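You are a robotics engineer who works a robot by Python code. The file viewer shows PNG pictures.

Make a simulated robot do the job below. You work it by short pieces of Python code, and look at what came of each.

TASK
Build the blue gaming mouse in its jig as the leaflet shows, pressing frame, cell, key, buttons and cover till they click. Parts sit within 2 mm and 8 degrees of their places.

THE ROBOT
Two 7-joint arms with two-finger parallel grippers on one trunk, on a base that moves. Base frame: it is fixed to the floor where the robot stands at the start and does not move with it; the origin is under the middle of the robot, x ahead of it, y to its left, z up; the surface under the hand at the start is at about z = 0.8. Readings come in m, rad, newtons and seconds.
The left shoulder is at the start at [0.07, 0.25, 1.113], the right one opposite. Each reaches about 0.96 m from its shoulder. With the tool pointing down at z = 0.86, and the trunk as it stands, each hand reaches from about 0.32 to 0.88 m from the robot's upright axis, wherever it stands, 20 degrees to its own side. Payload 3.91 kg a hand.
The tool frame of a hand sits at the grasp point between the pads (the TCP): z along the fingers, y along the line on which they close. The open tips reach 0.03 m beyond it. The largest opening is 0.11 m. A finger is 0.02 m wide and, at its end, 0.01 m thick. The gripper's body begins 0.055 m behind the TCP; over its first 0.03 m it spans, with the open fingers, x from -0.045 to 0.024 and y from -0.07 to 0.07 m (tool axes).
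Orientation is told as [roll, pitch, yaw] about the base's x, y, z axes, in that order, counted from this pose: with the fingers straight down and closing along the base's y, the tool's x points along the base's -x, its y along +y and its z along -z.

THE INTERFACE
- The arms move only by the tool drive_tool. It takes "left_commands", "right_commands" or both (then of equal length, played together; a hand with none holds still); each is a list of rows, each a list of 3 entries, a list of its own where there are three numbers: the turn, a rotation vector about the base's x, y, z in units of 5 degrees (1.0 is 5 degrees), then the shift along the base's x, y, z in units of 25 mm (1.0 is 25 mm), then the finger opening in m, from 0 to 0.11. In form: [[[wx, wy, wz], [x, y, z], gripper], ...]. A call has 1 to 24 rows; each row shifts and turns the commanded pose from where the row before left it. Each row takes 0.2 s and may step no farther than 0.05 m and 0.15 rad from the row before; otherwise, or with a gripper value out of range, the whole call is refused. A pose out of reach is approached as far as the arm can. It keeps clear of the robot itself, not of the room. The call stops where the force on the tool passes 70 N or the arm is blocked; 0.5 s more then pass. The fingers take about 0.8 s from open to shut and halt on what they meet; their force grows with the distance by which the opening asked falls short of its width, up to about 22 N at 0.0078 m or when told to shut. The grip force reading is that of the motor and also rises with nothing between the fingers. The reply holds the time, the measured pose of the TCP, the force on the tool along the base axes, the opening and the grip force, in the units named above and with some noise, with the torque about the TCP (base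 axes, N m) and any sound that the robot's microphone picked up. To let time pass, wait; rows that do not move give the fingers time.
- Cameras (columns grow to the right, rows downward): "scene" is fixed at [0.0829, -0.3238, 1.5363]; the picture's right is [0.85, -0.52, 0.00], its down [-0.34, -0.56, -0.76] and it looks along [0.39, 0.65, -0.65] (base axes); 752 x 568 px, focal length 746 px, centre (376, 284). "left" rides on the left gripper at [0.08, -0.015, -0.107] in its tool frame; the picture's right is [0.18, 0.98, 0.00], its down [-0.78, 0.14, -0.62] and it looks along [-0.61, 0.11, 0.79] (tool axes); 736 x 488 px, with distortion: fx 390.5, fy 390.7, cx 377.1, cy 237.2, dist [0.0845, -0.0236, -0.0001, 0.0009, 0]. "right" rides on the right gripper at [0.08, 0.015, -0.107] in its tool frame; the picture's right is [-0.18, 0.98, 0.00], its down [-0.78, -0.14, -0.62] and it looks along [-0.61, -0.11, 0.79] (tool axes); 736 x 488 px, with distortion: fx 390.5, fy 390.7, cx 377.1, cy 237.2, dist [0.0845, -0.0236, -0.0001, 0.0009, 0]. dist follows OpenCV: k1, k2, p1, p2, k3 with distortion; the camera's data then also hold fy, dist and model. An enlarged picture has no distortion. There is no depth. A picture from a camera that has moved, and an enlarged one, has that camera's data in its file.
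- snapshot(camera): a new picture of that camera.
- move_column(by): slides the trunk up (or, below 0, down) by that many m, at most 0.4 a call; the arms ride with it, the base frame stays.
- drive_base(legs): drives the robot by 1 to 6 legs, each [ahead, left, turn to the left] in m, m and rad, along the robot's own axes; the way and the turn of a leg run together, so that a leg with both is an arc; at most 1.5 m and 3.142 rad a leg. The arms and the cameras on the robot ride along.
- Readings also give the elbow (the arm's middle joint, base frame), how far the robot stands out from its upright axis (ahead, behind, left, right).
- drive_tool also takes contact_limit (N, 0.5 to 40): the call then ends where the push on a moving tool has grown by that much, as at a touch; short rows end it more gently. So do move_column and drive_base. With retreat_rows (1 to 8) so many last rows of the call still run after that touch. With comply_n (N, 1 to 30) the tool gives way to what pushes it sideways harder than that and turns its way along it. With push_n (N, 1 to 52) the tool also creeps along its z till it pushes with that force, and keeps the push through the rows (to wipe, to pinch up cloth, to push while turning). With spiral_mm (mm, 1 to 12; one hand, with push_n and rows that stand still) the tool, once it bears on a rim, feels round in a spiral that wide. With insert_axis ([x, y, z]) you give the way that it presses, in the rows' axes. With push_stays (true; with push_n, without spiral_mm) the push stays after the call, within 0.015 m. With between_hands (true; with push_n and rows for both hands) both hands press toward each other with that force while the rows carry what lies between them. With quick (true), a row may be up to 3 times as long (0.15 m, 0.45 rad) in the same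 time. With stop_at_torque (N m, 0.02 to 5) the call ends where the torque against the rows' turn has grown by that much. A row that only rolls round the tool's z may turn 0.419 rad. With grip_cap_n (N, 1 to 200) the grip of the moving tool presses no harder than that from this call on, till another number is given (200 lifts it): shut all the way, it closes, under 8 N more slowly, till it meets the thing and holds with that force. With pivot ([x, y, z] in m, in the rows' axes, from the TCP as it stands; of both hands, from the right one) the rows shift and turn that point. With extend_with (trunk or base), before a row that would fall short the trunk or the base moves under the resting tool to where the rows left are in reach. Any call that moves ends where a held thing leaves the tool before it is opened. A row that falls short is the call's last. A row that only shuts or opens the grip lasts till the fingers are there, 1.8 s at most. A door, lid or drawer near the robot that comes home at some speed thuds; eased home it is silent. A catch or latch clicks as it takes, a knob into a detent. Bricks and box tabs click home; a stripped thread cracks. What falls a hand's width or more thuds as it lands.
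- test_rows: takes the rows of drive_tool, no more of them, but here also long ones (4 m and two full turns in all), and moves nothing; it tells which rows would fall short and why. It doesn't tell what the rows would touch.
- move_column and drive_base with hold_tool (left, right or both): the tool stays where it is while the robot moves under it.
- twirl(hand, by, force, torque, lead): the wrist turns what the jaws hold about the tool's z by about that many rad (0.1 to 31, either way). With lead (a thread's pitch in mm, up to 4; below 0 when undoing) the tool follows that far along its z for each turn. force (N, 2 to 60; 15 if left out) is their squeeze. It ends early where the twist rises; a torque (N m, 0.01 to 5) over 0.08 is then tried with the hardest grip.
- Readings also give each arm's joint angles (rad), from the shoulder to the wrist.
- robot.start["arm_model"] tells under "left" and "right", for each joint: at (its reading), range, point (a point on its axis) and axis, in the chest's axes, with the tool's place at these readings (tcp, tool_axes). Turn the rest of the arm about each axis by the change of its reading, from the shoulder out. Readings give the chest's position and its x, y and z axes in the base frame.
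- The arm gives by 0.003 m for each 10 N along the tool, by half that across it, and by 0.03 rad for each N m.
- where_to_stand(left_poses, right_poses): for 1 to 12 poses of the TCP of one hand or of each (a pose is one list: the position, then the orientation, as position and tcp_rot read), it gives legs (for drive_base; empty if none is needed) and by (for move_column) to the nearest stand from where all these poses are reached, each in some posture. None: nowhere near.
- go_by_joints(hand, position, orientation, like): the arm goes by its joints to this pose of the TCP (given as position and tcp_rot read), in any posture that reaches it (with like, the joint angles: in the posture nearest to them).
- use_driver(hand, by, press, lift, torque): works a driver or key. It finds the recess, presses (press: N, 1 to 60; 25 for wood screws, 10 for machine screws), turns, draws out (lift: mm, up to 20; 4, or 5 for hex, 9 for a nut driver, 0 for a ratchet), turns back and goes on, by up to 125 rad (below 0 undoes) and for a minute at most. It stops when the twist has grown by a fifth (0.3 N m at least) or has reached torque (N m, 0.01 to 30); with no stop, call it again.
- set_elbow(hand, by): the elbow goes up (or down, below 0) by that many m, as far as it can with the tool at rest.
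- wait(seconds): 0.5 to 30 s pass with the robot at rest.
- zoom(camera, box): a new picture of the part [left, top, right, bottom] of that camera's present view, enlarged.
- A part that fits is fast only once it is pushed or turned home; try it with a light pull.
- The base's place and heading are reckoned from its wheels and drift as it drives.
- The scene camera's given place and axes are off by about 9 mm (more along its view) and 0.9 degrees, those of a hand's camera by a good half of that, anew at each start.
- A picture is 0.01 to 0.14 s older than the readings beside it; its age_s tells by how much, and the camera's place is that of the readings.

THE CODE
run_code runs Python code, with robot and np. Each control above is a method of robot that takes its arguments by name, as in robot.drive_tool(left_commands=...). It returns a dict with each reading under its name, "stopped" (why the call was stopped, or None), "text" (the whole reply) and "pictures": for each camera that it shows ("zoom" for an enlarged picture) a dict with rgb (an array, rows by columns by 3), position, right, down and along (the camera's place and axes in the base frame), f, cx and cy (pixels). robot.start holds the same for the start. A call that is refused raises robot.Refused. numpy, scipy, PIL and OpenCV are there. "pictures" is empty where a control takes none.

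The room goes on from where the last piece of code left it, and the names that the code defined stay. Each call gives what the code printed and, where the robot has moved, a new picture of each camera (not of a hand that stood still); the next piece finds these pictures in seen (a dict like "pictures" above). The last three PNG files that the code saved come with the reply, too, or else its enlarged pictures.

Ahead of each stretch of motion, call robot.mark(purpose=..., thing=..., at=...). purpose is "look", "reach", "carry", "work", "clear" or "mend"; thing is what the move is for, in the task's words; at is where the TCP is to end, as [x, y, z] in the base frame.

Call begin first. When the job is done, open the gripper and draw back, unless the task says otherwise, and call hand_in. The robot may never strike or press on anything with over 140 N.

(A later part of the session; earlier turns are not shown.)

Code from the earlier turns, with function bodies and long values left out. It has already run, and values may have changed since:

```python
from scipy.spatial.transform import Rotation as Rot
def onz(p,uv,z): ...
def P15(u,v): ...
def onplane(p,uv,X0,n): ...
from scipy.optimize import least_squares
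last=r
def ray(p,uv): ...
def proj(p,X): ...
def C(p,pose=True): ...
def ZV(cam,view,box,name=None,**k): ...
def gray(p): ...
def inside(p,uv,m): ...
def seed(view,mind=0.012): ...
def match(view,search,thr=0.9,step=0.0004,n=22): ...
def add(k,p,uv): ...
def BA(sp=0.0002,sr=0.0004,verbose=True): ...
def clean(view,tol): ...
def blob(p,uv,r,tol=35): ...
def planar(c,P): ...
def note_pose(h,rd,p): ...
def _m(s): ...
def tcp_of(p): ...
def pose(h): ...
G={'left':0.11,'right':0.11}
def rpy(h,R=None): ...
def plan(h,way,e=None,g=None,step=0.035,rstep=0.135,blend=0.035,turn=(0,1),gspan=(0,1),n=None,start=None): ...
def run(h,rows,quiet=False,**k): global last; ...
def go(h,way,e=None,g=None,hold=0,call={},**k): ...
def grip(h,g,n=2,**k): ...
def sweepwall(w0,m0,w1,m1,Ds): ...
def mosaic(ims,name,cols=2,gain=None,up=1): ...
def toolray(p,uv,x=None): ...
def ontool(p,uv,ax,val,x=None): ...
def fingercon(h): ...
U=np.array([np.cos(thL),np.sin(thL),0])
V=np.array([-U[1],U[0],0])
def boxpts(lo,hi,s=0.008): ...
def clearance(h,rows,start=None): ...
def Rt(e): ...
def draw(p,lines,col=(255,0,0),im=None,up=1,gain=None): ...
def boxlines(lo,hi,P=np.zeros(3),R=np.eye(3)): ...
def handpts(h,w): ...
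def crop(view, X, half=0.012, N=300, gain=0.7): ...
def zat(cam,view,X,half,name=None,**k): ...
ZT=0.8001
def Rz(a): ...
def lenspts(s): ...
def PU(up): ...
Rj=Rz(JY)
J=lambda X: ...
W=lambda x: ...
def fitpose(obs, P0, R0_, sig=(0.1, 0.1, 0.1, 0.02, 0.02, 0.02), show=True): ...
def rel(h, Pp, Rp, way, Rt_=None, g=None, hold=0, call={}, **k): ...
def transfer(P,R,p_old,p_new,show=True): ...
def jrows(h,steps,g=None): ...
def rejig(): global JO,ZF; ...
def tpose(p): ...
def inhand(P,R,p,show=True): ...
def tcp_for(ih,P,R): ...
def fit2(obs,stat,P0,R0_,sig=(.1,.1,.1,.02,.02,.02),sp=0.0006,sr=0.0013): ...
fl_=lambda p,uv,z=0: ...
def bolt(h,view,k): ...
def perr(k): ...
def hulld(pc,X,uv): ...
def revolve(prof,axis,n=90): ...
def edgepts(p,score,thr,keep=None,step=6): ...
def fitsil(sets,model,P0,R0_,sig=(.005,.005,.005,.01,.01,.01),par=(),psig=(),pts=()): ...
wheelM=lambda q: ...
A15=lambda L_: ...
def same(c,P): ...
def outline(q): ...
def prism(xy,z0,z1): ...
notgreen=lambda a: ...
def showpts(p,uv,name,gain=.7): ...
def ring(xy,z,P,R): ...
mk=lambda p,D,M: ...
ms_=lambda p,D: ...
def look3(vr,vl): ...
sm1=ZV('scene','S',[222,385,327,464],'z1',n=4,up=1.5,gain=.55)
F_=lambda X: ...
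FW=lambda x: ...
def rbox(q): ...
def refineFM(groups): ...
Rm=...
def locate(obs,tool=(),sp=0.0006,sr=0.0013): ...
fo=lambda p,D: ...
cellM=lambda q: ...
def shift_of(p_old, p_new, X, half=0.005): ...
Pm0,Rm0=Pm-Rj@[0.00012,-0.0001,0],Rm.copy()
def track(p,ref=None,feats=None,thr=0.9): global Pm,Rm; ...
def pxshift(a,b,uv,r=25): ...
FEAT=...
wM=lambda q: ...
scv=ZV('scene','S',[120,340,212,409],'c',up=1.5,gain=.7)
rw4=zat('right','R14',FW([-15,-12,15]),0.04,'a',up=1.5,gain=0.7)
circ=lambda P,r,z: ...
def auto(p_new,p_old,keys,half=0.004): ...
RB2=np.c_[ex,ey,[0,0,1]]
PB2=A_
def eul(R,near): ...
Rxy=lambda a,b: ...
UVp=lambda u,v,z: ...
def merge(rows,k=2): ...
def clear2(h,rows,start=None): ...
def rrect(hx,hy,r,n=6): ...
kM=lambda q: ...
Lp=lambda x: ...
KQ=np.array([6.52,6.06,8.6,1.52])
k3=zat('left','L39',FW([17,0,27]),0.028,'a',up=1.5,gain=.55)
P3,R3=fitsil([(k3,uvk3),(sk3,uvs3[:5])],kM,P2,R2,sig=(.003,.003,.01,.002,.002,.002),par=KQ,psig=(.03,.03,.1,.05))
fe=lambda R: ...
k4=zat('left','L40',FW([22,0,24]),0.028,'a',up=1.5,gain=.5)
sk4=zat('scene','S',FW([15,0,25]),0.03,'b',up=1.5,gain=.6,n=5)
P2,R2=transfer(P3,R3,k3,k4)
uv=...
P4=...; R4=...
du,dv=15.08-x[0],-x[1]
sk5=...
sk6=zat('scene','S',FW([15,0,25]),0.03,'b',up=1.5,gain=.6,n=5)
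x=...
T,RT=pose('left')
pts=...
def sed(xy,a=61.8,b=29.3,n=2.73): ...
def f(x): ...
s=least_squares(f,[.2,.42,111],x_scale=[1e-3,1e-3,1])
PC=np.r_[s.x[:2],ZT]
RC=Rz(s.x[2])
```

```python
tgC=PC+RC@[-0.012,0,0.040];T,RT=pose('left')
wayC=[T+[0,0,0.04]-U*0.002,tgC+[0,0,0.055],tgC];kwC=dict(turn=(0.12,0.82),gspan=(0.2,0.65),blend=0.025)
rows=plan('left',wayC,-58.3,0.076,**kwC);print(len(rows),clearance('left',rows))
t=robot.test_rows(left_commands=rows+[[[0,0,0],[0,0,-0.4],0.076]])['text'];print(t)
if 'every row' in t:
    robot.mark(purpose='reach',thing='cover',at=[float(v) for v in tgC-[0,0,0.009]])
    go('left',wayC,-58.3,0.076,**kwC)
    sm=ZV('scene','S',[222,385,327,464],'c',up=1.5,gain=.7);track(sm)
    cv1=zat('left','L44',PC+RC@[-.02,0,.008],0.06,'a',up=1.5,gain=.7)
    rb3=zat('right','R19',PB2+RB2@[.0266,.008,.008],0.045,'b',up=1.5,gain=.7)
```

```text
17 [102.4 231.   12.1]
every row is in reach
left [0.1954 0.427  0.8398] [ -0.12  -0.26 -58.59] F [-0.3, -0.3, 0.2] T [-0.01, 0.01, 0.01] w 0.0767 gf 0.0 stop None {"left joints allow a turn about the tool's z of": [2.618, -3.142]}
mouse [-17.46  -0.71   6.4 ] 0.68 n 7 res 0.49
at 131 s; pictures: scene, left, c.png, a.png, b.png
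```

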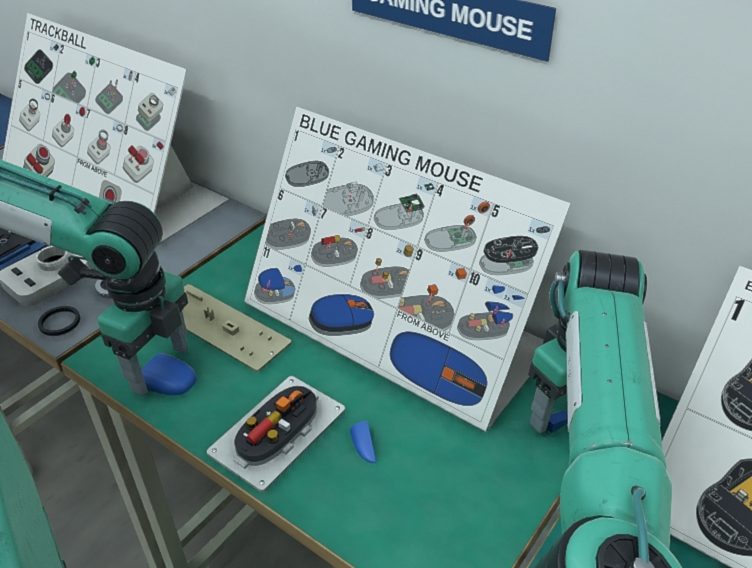

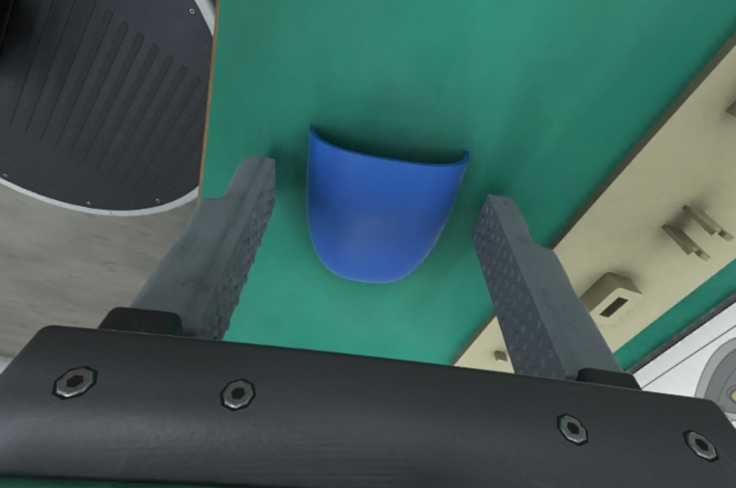

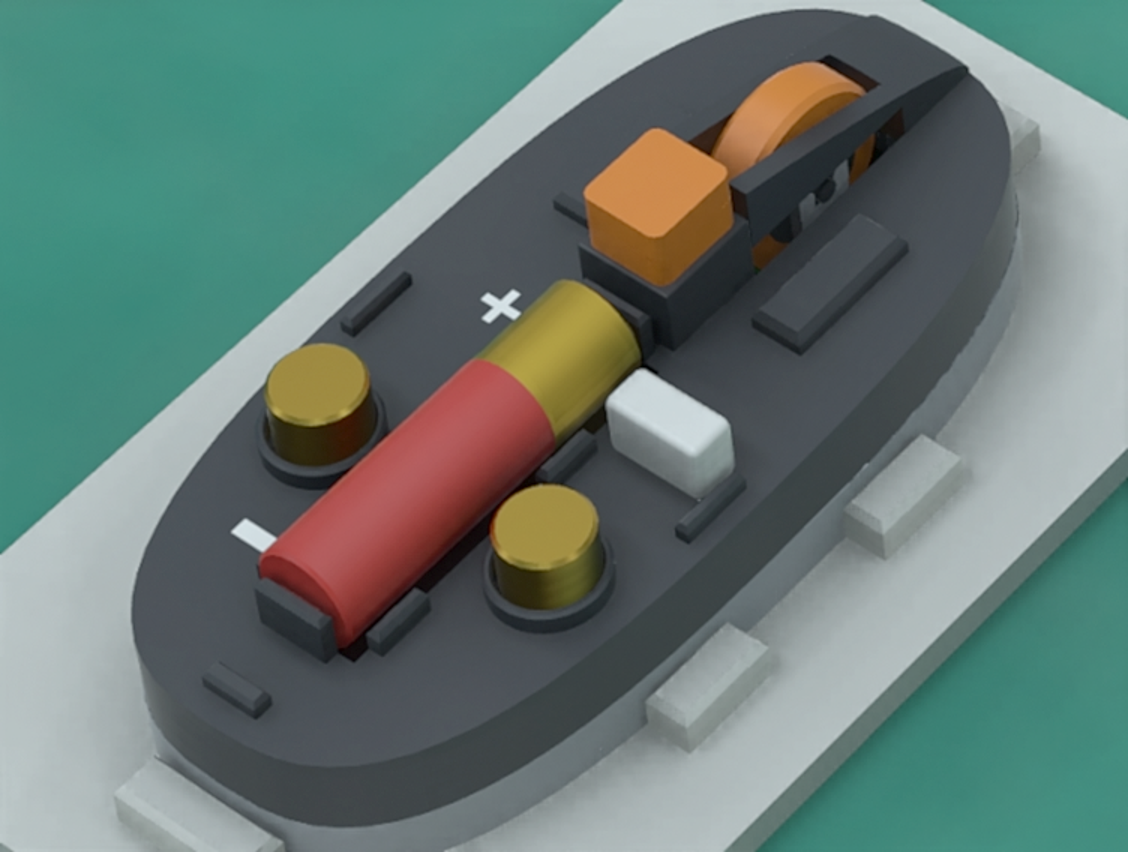

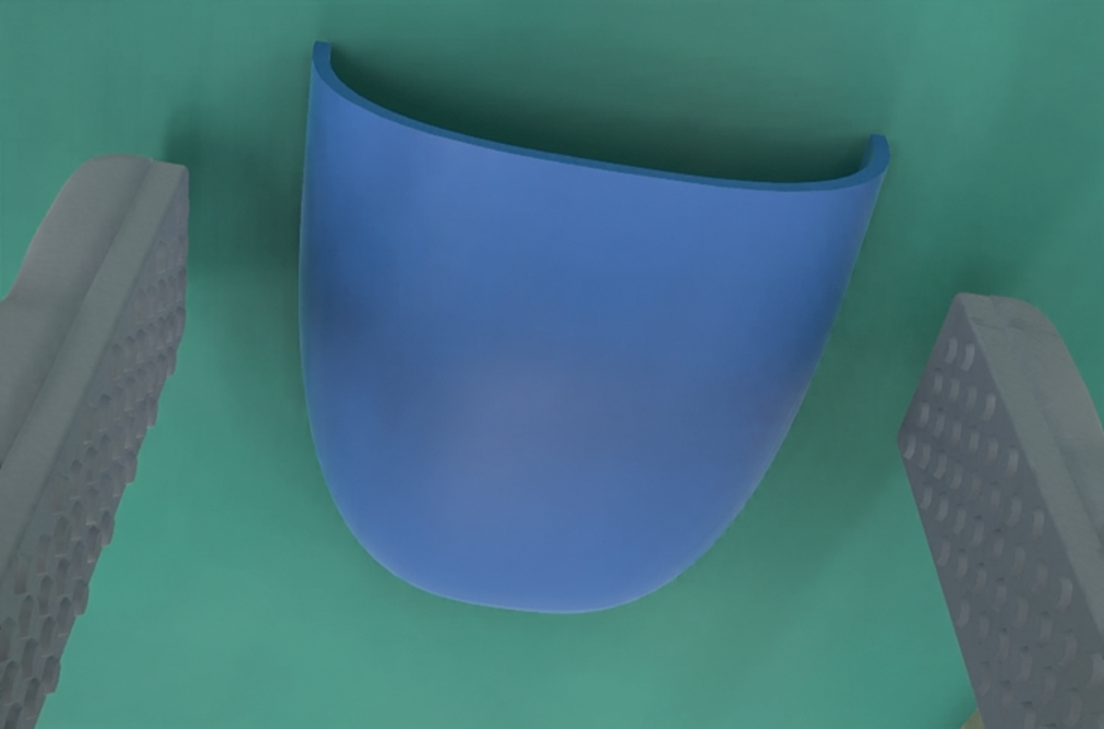

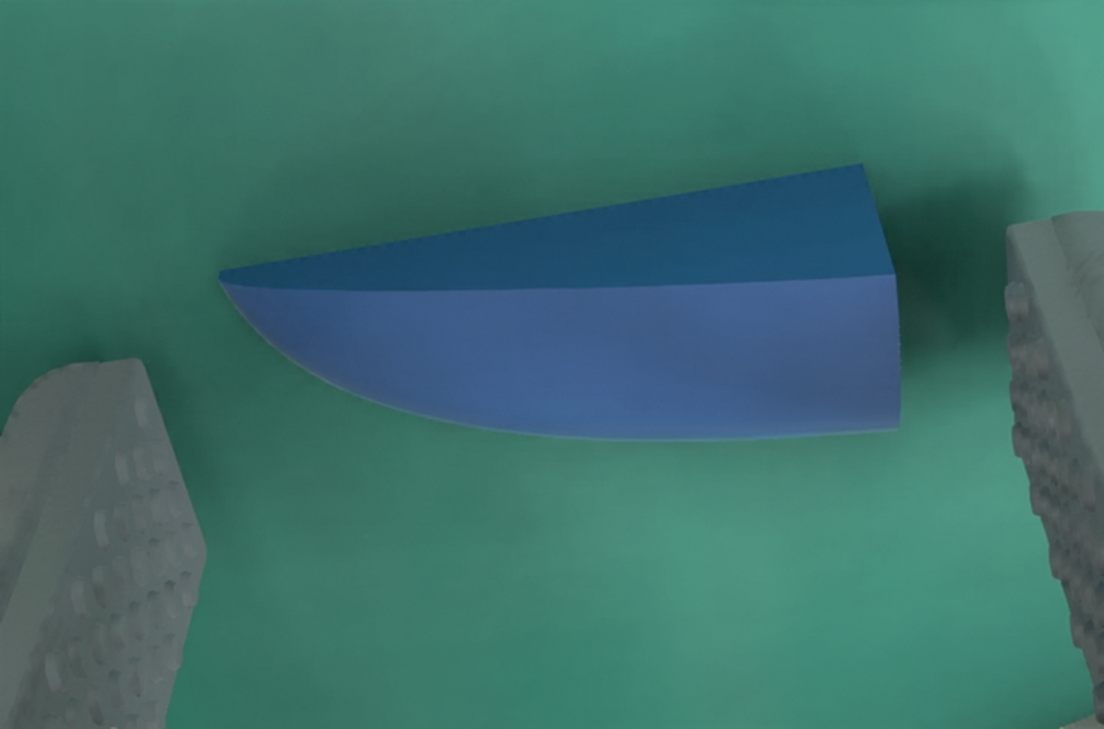

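```python
print(FEAT)
FEAT2=[x for x in FEAT if not(5<x[0]<40 and -8<x[1]<25)]+[(-58,0,13),(-7,26,13),(-7,-26,13)]
track(sm,feats=FEAT2)
BL={'A':(0,0,0),'At':(0,0,17.4),'N':(53.2,0,0),'Nt':(53.1,0,2),'B':(0,22.1,0)}
BR={k:(v[0],-v[1],v[2]) for k,v in BL.items()}
sb3=zat('scene','S',PB2+RB2@[.0,.008,.008],0.03,'a',up=1.5,gain=.6,n=6)
locate([(rb3,P15(*uv),PB2+RB2@np.array(BL[k])/1000) for k,uv in {'A':(863,164),'At':(894,274),'N':(220,270),'Nt':(219,282)}.items()])
T,RT=tpose(rb3);B2=lambda X:np.round((X-PB2)@RB2*1000,2)
print('tool rot in button axes',Rot.from_matrix(RB2.T@RT@Rt(90).T).as_euler('xyz',degrees=True))
w=0.0674
for nm,m,uv in [('front in',(9.7,-34.3,30),(139,358)),('front out',(-9.7,-34.3,30),(207,552)),('rear in',(9.7,34.3,30),(1008,226))]:
    X=T+RT@np.array(m)/1000;print(nm,B2(X),'hand px',np.round((proj(C(rb3),X)[0]+.5)*1.5-.5),uv,'scene px',np.round((proj(C(sb3),X)[0]+.5)*1.5-.5),'meas',(onplane(C(rb3),P15(*uv),T+RT@[0,0,.03],RT[:,2])-T)@RT*1000)
```

```text
[(-57.5, 0, 12.5), (-7, -26, 12), (-25, -22, 12.5), (16, -17, 12), (35, -17, 12), (1, 16, 11.2), (-25, 22, 12.5), (-7, 26, 12.5), (15.5, 0, 23), (49, 0, 18), (61, -6, 12)]
mouse [-17.52  -0.7    6.4 ] 0.7 n 9 res 0.53
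R19 [-0.69 -0.04 -1.02 -0.16  0.8   0.04] res [0.1  0.05 0.05 0.07]
tool rot in button axes [3.1546 1.4832 0.1429]
front in [59.34  2.6   7.55] hand px [146. 358.] (139, 358) scene px [1453.   35.] meas [  9.8368 -34.8625  30.    ]
front out [59.32 21.98  8.62] hand px [213. 552.] (207, 552) scene px [1201. -203.] meas [ -9.6175 -34.7927  30.    ]
rear in [-9.24  2.43  9.33] hand px [1000.  228.] (1008, 226) scene px [523. 567.] meas [ 9.7868 34.8851 30.    ]
at 131 s; pictures: a.png
```

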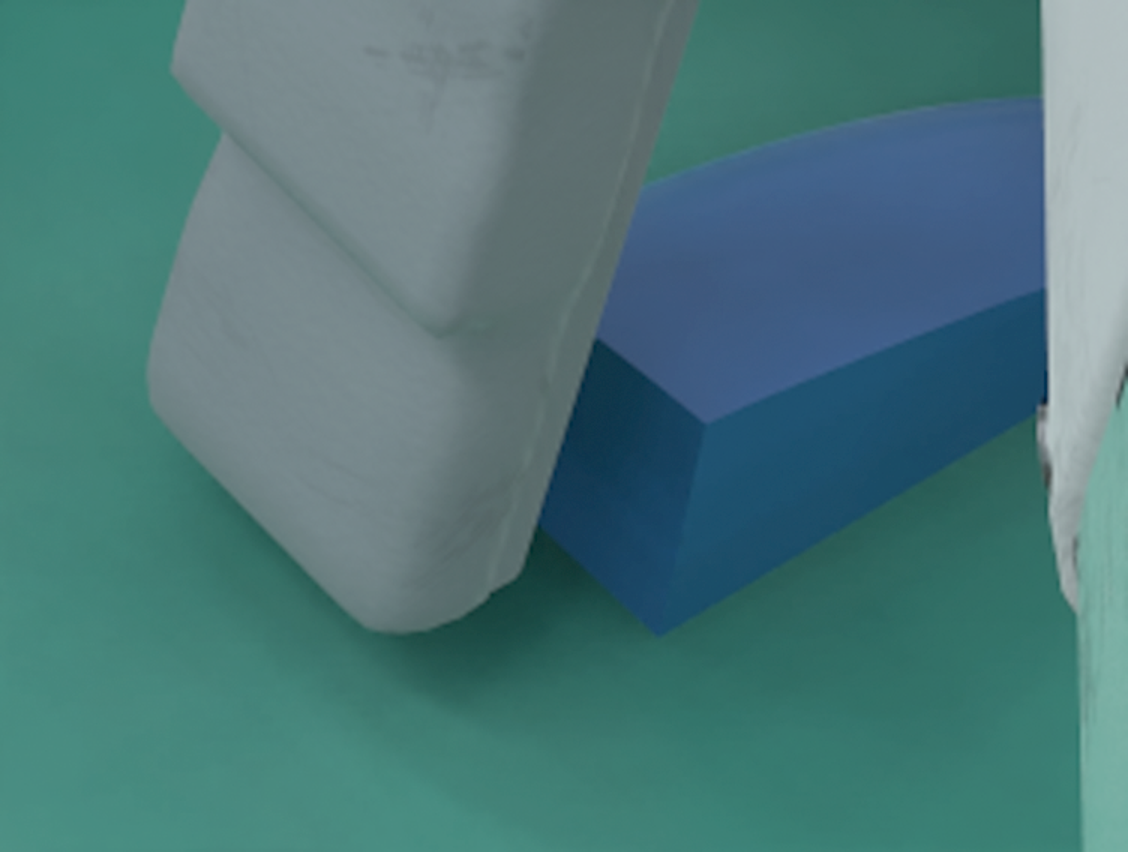

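```python
for x in FEAT2:
    X=Pm0+Rm0@np.array(x)/1000
    if inside(sm,proj(C(sm),X)[0],25): print(x,shift_of(sm1,sm,X,0.004))
track(sm,feats=[(-57.5,0,12.5),(16,-17,12),(35,-17,12),(-7,26,12.5),(49,0,18),(61,-6,12)])
rs=[ray(C(p),P15(*uv)) for p,uv in[(rw4,(565,90)),(rw4,(590,303)),(sm,(478,358)),(sm,(557,440))]]
def f(x):
    out=[]
    for o,d in rs:
        n=np.cross(d,Rm[:,0]);n/=np.linalg.norm(n);out.append(abs((FW([0,x[0],x[1]])-o)@n)*1000-x[2])
    return out
print(least_squares(f,[0,12,7]).x)
```

```text
(-57.5, 0, 12.5) (array([-0.1 , -0.06]), np.float32(0.9924656))
(-7, -26, 12) (array([-1.54, -0.52]), np.float32(-0.12865499))
(-25, -22, 12.5) (array([-0.24, -0.46]), np.float32(0.48766717))
(16, -17, 12) (array([-0.06, -0.38]), np.float32(0.91694164))
(35, -17, 12) (array([-0.16, -0.56]), np.float32(0.9867367))
(1, 16, 11.2) (array([-0.02, -0.36]), np.float32(0.9981485))
(-25, 22, 12.5) (array([-1.54,  1.54]), np.float32(-0.16083623))
(-7, 26, 12.5) (array([-0.56, -0.34]), np.float32(0.9990371))
(49, 0, 18) (array([-0.06, -0.66]), np.float32(0.99499965))
(61, -6, 12) (array([-0.08, -0.56]), np.float32(0.9998078))
(-58, 0, 13) (array([-0.1 , -0.06]), np.float32(0.991658))
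(-7, 26, 13) (array([-0.66, -0.34]), np.float32(0.9991141))
(-7, -26, 13) (array([-1.54, -0.66]), np.float32(-0.3067359))
mouse [-17.47  -0.72   6.4 ] 0.69 n 6 res 0.48
[ 0.0968 16.0158  6.7731]
at 131 s; pictures: none, as the robot has not moved
```

```python
FEAT3=[(-57.5,0,12.5),(16,-17,12),(35,-17,12),(1,16,11.2),(49,0,18),(61,-6,12)]
track(sm,feats=FEAT3)
def brows(h,Rb,steps,g=None):
    g=G[h] if g is None else g
    return [[[float(v) for v in Rb@np.array(s[3:6] if len(s)>3 else (0,0,0),float)/5],[float(v) for v in Rb@np.array(s[:3],float)/25],g] for s in steps]
T,RT=pose('right')
robot.mark(purpose='reach',thing='left button',at=[float(v) for v in T+RB2@[.0015,-.0017,-.007]])
run('right',brows('right',RB2,[(1.1,-1.3,-3,0,-0.4,0),(0.25,-0.4,-2.2),(0,0,-1),(0,0,-0.7),(0,0,-0.7),(0,0,-0.6)],0.060),contact_limit=2)
rb4=zat('right','R20',PB2+RB2@[.0266,.008,.008],0.04,'a',up=1.5,gain=.6)
sb4=zat('scene','S',PB2+RB2@[.0,.008,.008],0.03,'b',up=1.5,gain=.6,n=6)
rb4n=zat('right','R20',PB2+RB2@[.054,.003,.001],0.012,'c',up=1.5,gain=.6)
```

```text
mouse [-17.37  -0.69   6.4 ] 0.59 n 6 res 0.08
right [0.6021 0.0747 0.8321] [   0.86   -3.15 -269.  ] F [1.2, -0.8, 0.9] T [-0.01, 0.0, 0.02] w 0.0596 gf 0.1 stop stopped in row 6 (right hand): the force on the tool changed by as much as was asked; the commanded pose now lies on the row's line, as far along as the tool got {"right joints allow a turn about the tool's z of": [0.698, -5.236], 'stopped in row 6 (right hand)': "the force on the tool changed by as much as was asked; the commanded pose now lies on the row's line, as far along as the tool got"}
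at 133 s; pictures: scene, right, a.png, b.png, c.png
```

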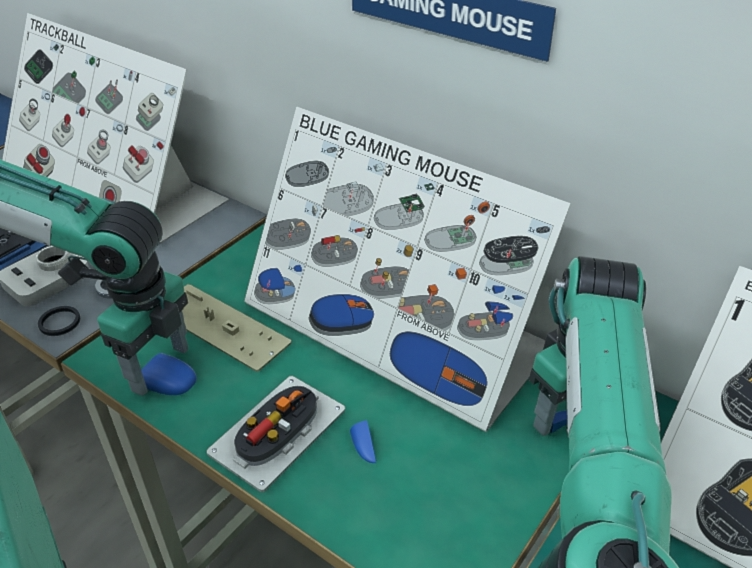

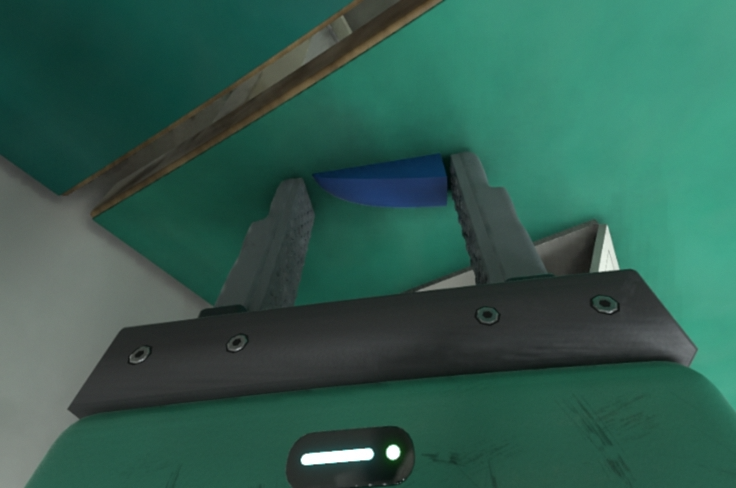

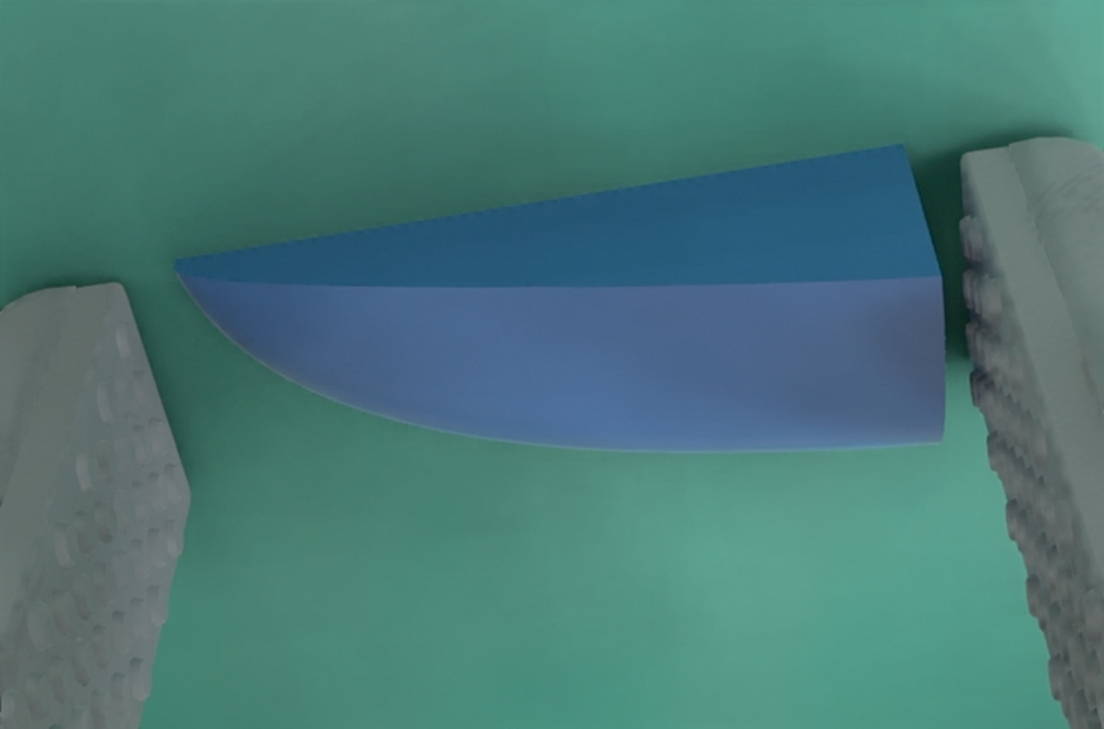

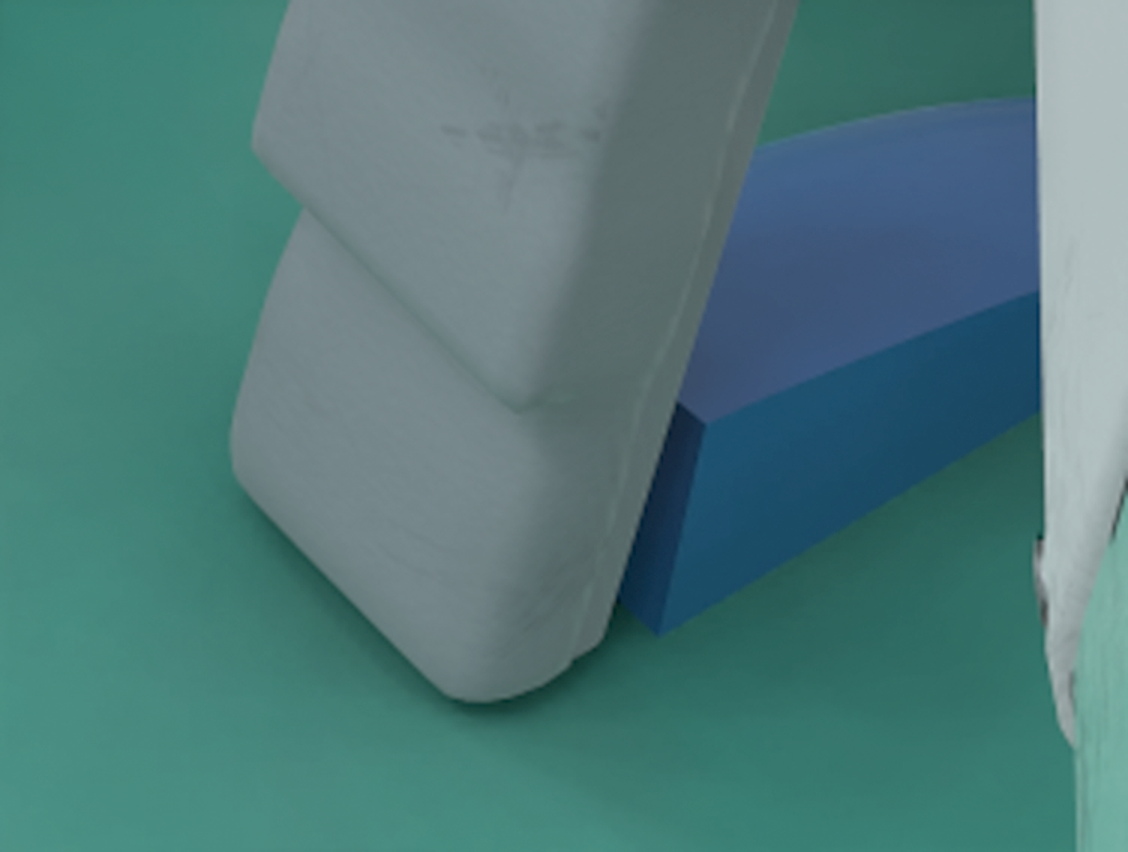

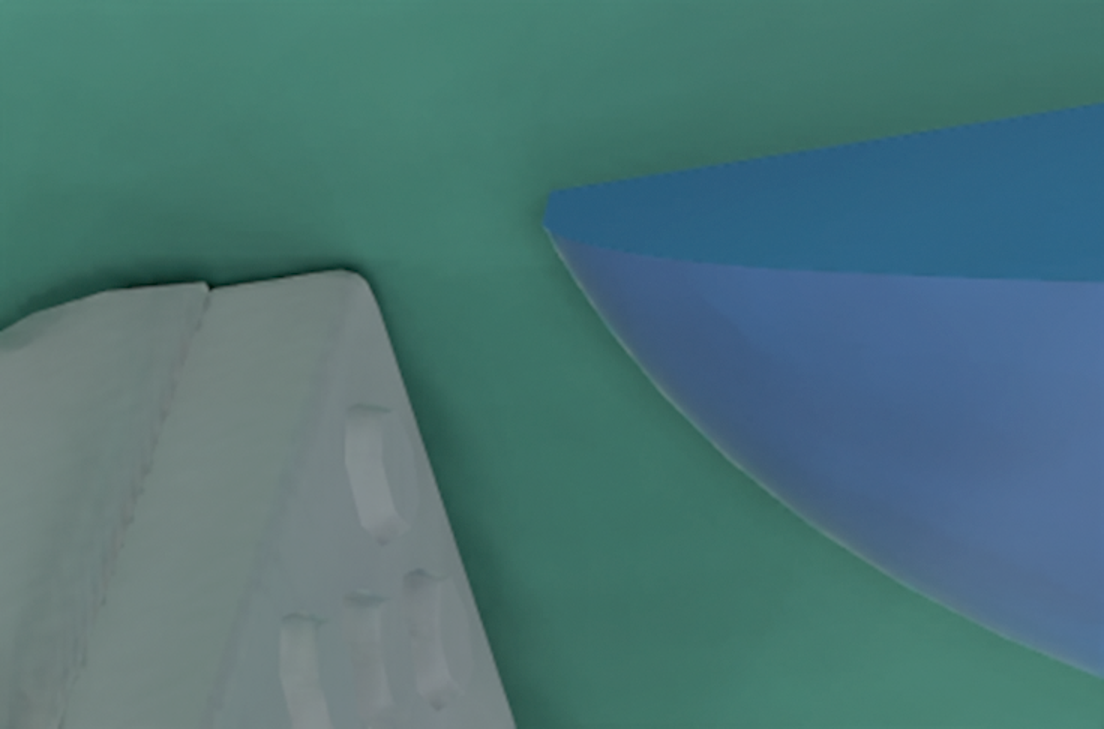

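```python
run('right',brows('right',RB2,[(0,-0.5,0.1)],0.0),grip_cap_n=8)
if last['right_grasp_force']<5: grip('right',0.0,1)
rb5=zat('right','R21',PB2+RB2@[.0266,.008,.008],0.04,'a',up=1.5,gain=.6)
sb5=zat('scene','S',PB2+RB2@[.0,.008,.008],0.03,'b',up=1.5,gain=.6,n=6)
rb5n=zat('right','R21',PB2+RB2@[.054,.003,.001],0.012,'c',up=1.5,gain=.6)
```

```text
right [0.6028 0.0746 0.8307] [   0.98   -2.8  -268.99] F [0.3, 0.8, 0.4] T [0.02, -0.05, 0.0] w 0.0527 gf 6.4 stop None {"right joints allow a turn about the tool's z of": [0.698, -5.236]}
at 135 s; pictures: scene, right, a.png, b.png, c.png
```

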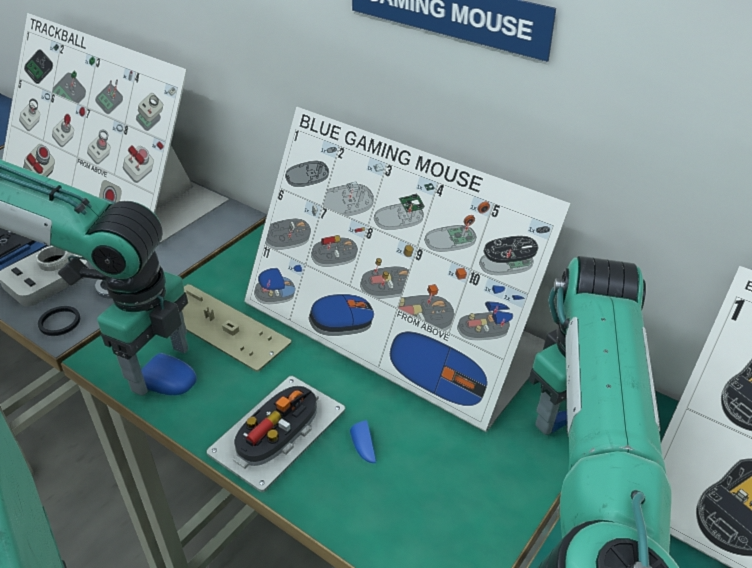

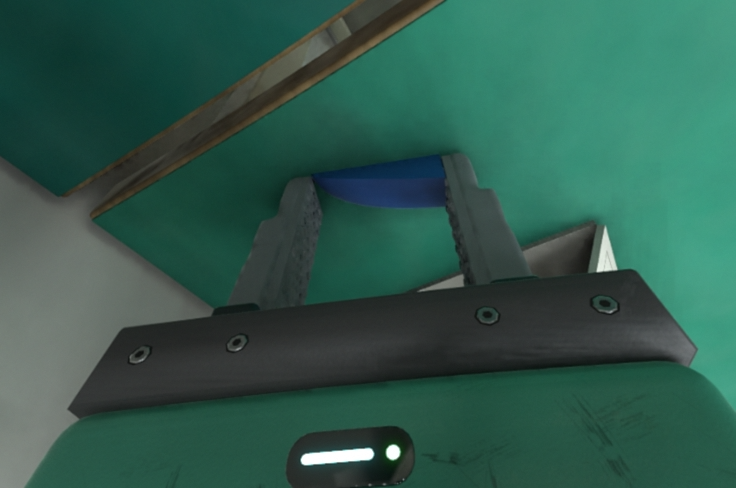

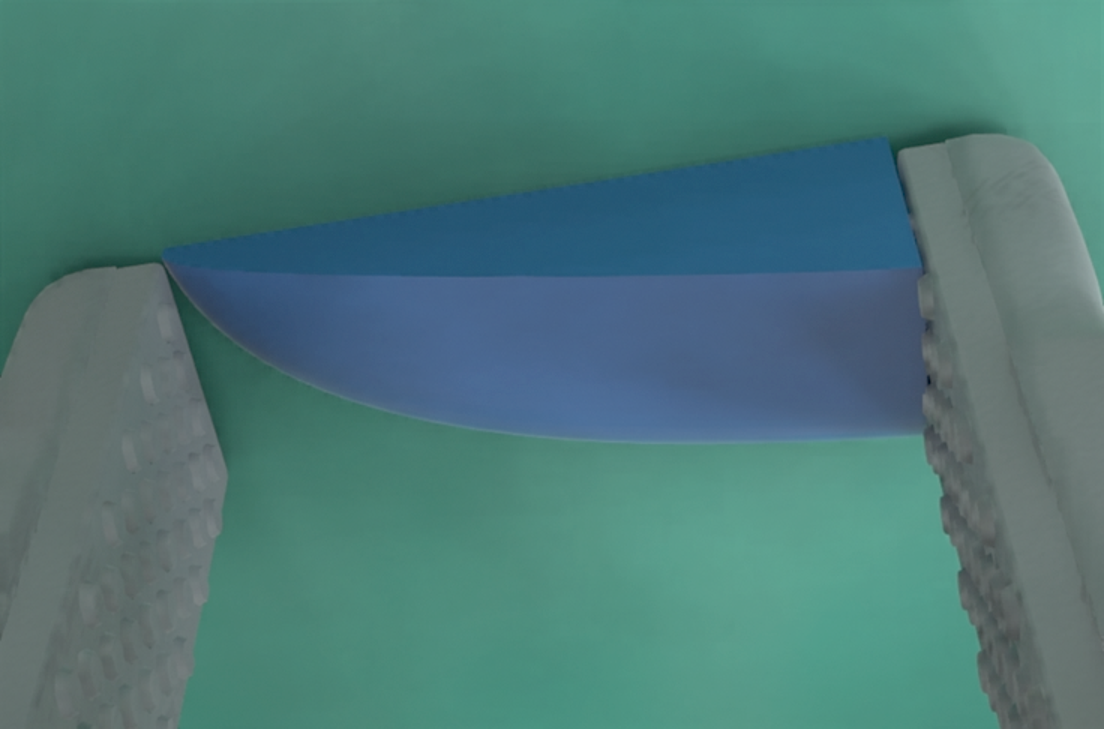

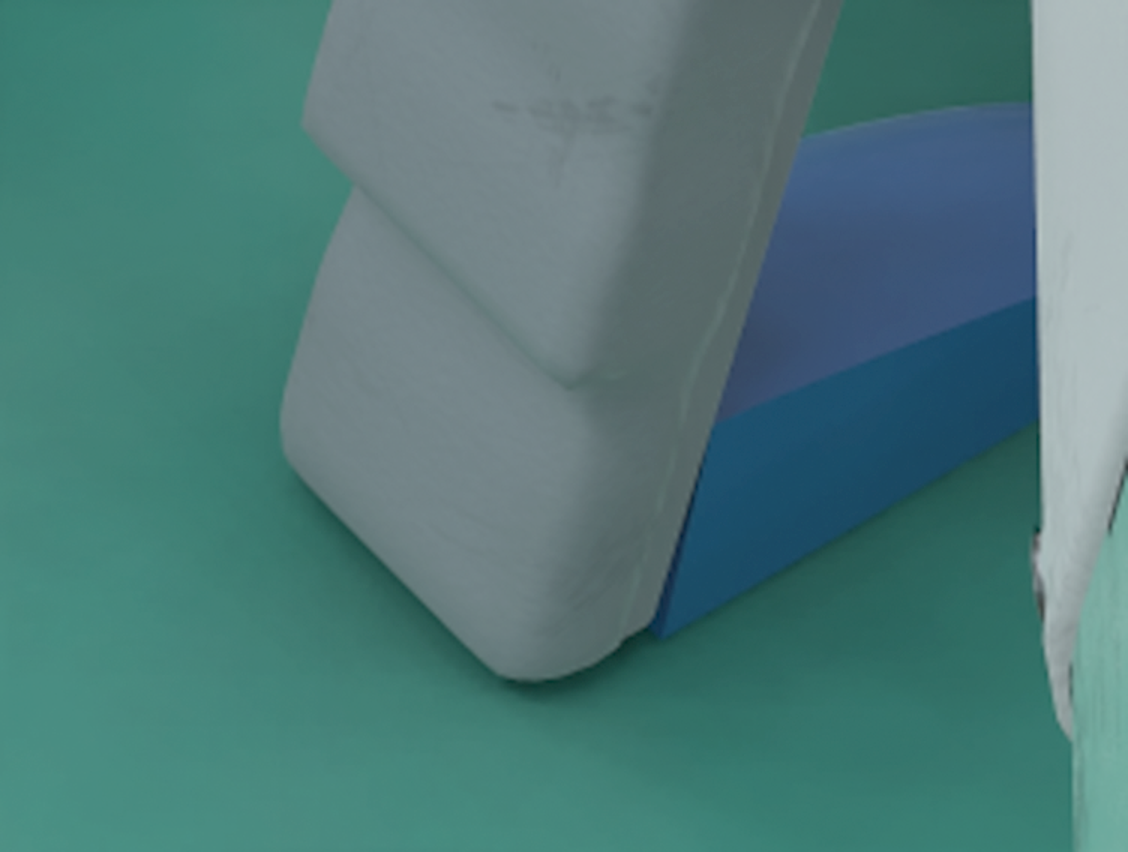

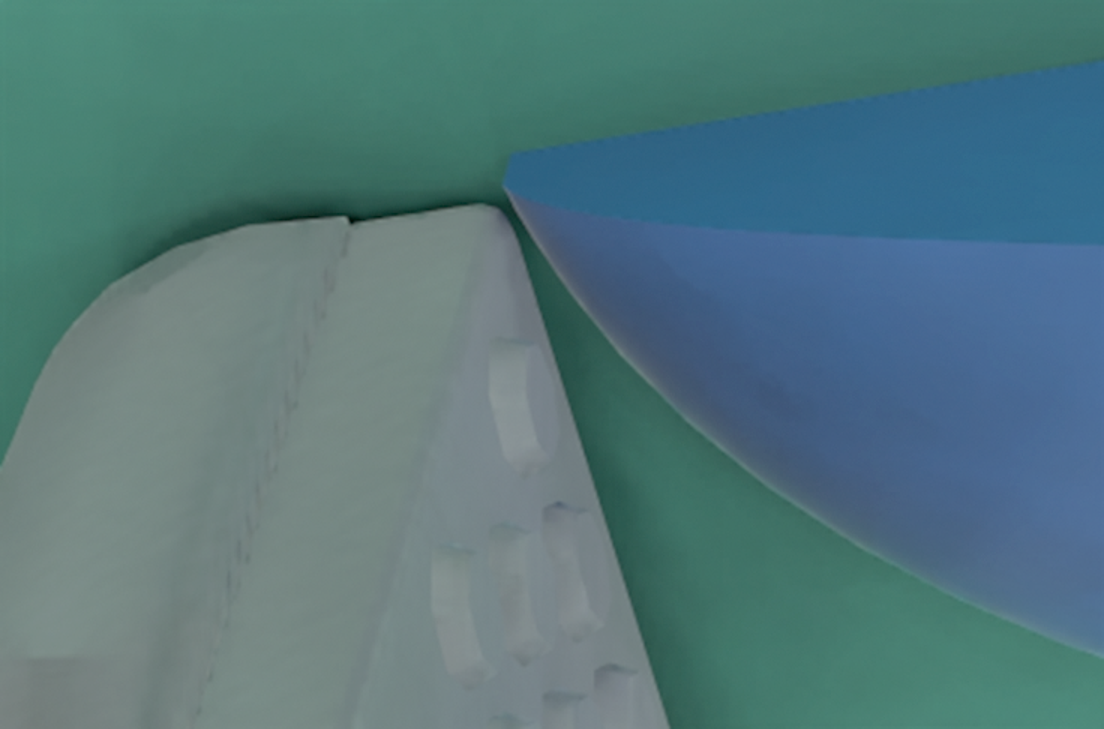

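```python
ob=mk(rb5,{'A':(888,137),'At':(922,267)},BL)+mk(rb5n,{'N':(510,154),'Nt':(502,187)},BL)+mk(sb5,{'A':(663,639)},BL)
Pb,Rb=fit2(ob,[],PB2,RB2,sig=(.002,.002,.02,.002,.002,.0001))
ihb=inhand(Pb,Rb,rb5)
TBL=FW([8.1,7.3,11.2])
tg,Rh=tcp_for(ihb,TBL,Rm)
robot.mark(purpose='carry',thing='left button',at=[float(v) for v in tg])
boxB=[295,130,465,243]
rb5r=ZV('right','R21',boxB,None)
run('right',brows('right',RB2,[(0,0,2.5),(0,0,4)]))
rb6=ZV('right','R22',boxB,'a',up=1.5,gain=.6)
sb6=zat('scene','S',PB2+RB2@[.0,.008,.008],0.03,'b',up=1.5,gain=.6,n=4)
def drift(p_old,p_new,P,R,M,keys):
    for k in keys:
        uv=proj(C(p_old),P+R@np.array(M[k])/1000)[0]
        f=lambda p:dict(p,rgb=np.repeat(np.clip(128+2*(p['rgb'][...,2:].astype(int)-p['rgb'][...,1:2]),0,255).astype(np.uint8),3,2))
        print(k,pxshift(f(p_old),f(p_new),uv,16),end=' ')
    print()
drift(rb5r,rb6,Pb,Rb,BL,['A','At','N'])
```

```text
fit J [ 184.68 -280.28   -6.82] rpy [  0.02   0.05 -20.76] res [0.1  0.12 0.17 0.17 0.03] {'R21': array([-0.5,  0.4, -0. ,  0.9,  0.8, -0.1])}
in hand [10.36 26.48 31.29] [ -2.8   -0.97 -90.67]
right [0.6019 0.074  0.8378] [   1.08   -2.86 -269.06] F [-0.1, 0.2, 0.4] T [0.03, 0.02, 0.01] w 0.0527 gf 6.5 stop None {"right joints allow a turn about the tool's z of": [0.698, -5.236]}
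A [-0.2 -0.2] At [-0.2 -0.2] N [ 0.  -0.6]
at 136 s; pictures: scene, right, a.png, b.png
```

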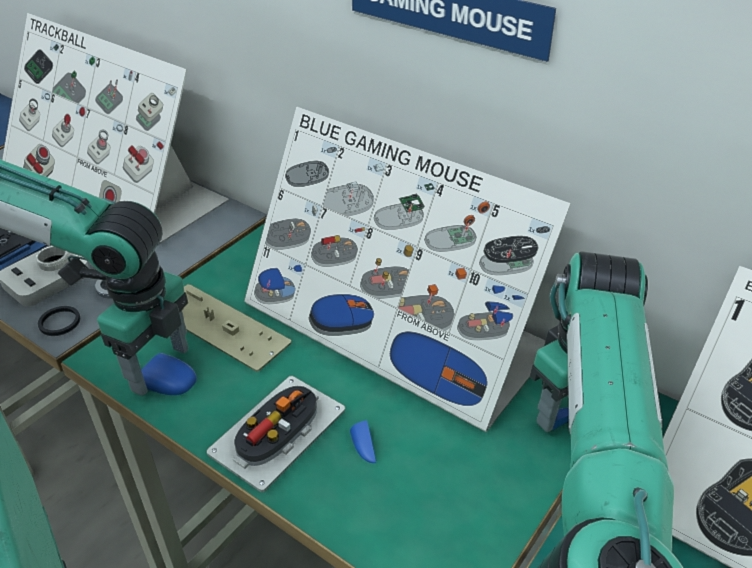

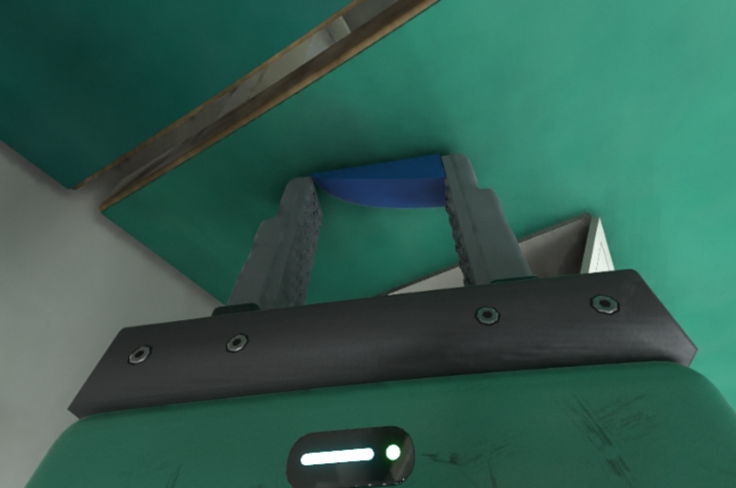

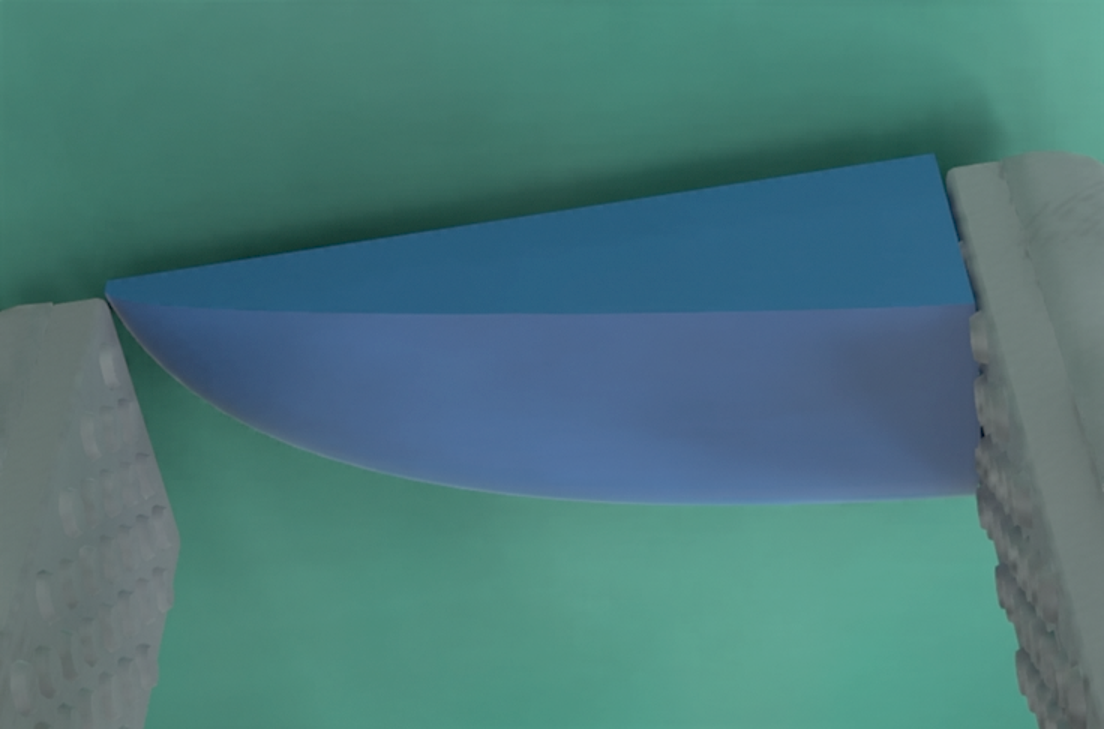

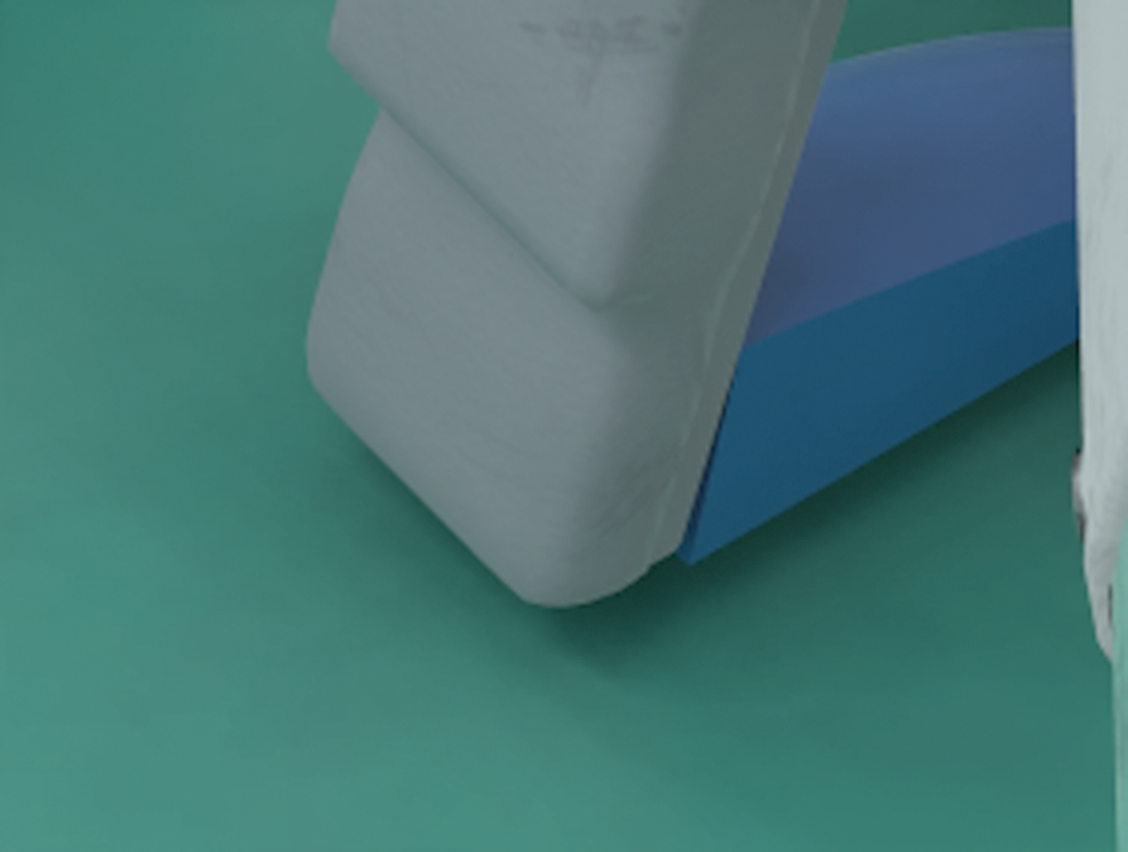

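```python
tg,Rh=tcp_for(ihb,FW([8.1,7.3+3,11.2+13]),Rm);eP2=eul(Rh,-248);T,RT=pose('right')
way=[UVp(0.56,T@V,0.862),UVp(0.42,-0.125,0.875),tg+Rj@[0,0.002,0.028],tg];kw=dict(turn=(0.25,0.85),blend=0.05,step=0.032)
rows=plan('right',way,eP2,**kw);c1,c2=clearance('right',rows),clear2('right',rows);print(len(rows),eP2,c1,c2)
Pp=T+np.cumsum([r[1] for r in rows],0)*.025;print([np.round(F_(p-tg+FW([8.1,10.3,24.2])),0) for p in Pp[-6:]])
assert c1[0]>14 and c2[0][0]>14
go('right',way,eP2,**kw)
rb7=ZV('right','R23',boxB,'a',up=1.5,gain=.55);drift(rb5r,rb7,Pb,Rb,BL,['A','At','N'])
sb7=zat('scene','S',FW([30,5,20]),0.04,'b',up=1.5,gain=.6,n=4)
rb7b=zat('right','R23',FW([15,0,11]),0.075,'c',up=1.5,gain=.55)
```

```text
16 [   0.8931   -2.7824 -247.6164] [20.5 65.3 13.2] (array([ 22.2, 110. ,  -7. , -85. ]), np.float64(0.0), array([351.7, 110. ,  -7. , -85. ]))
[array([  18., -107.,   43.]), array([ 16., -77.,  45.]), array([ 13., -46.,  48.]), array([ 11., -15.,  49.]), array([ 8., 11., 40.]), array([ 8., 10., 24.])]
right [0.3112 0.2852 0.8685] [   0.9    -3.1  -247.57] F [-0.2, -0.1, 0.7] T [0.01, 0.02, 0.01] w 0.0527 gf 6.4 stop None {"right joints allow a turn about the tool's z of": [0.175, -5.76]}
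A [0.6 3. ] At [-0.2  0.4] N [1.2 0.4]
at 139 s; pictures: scene, right, a.png, b.png, c.png
```

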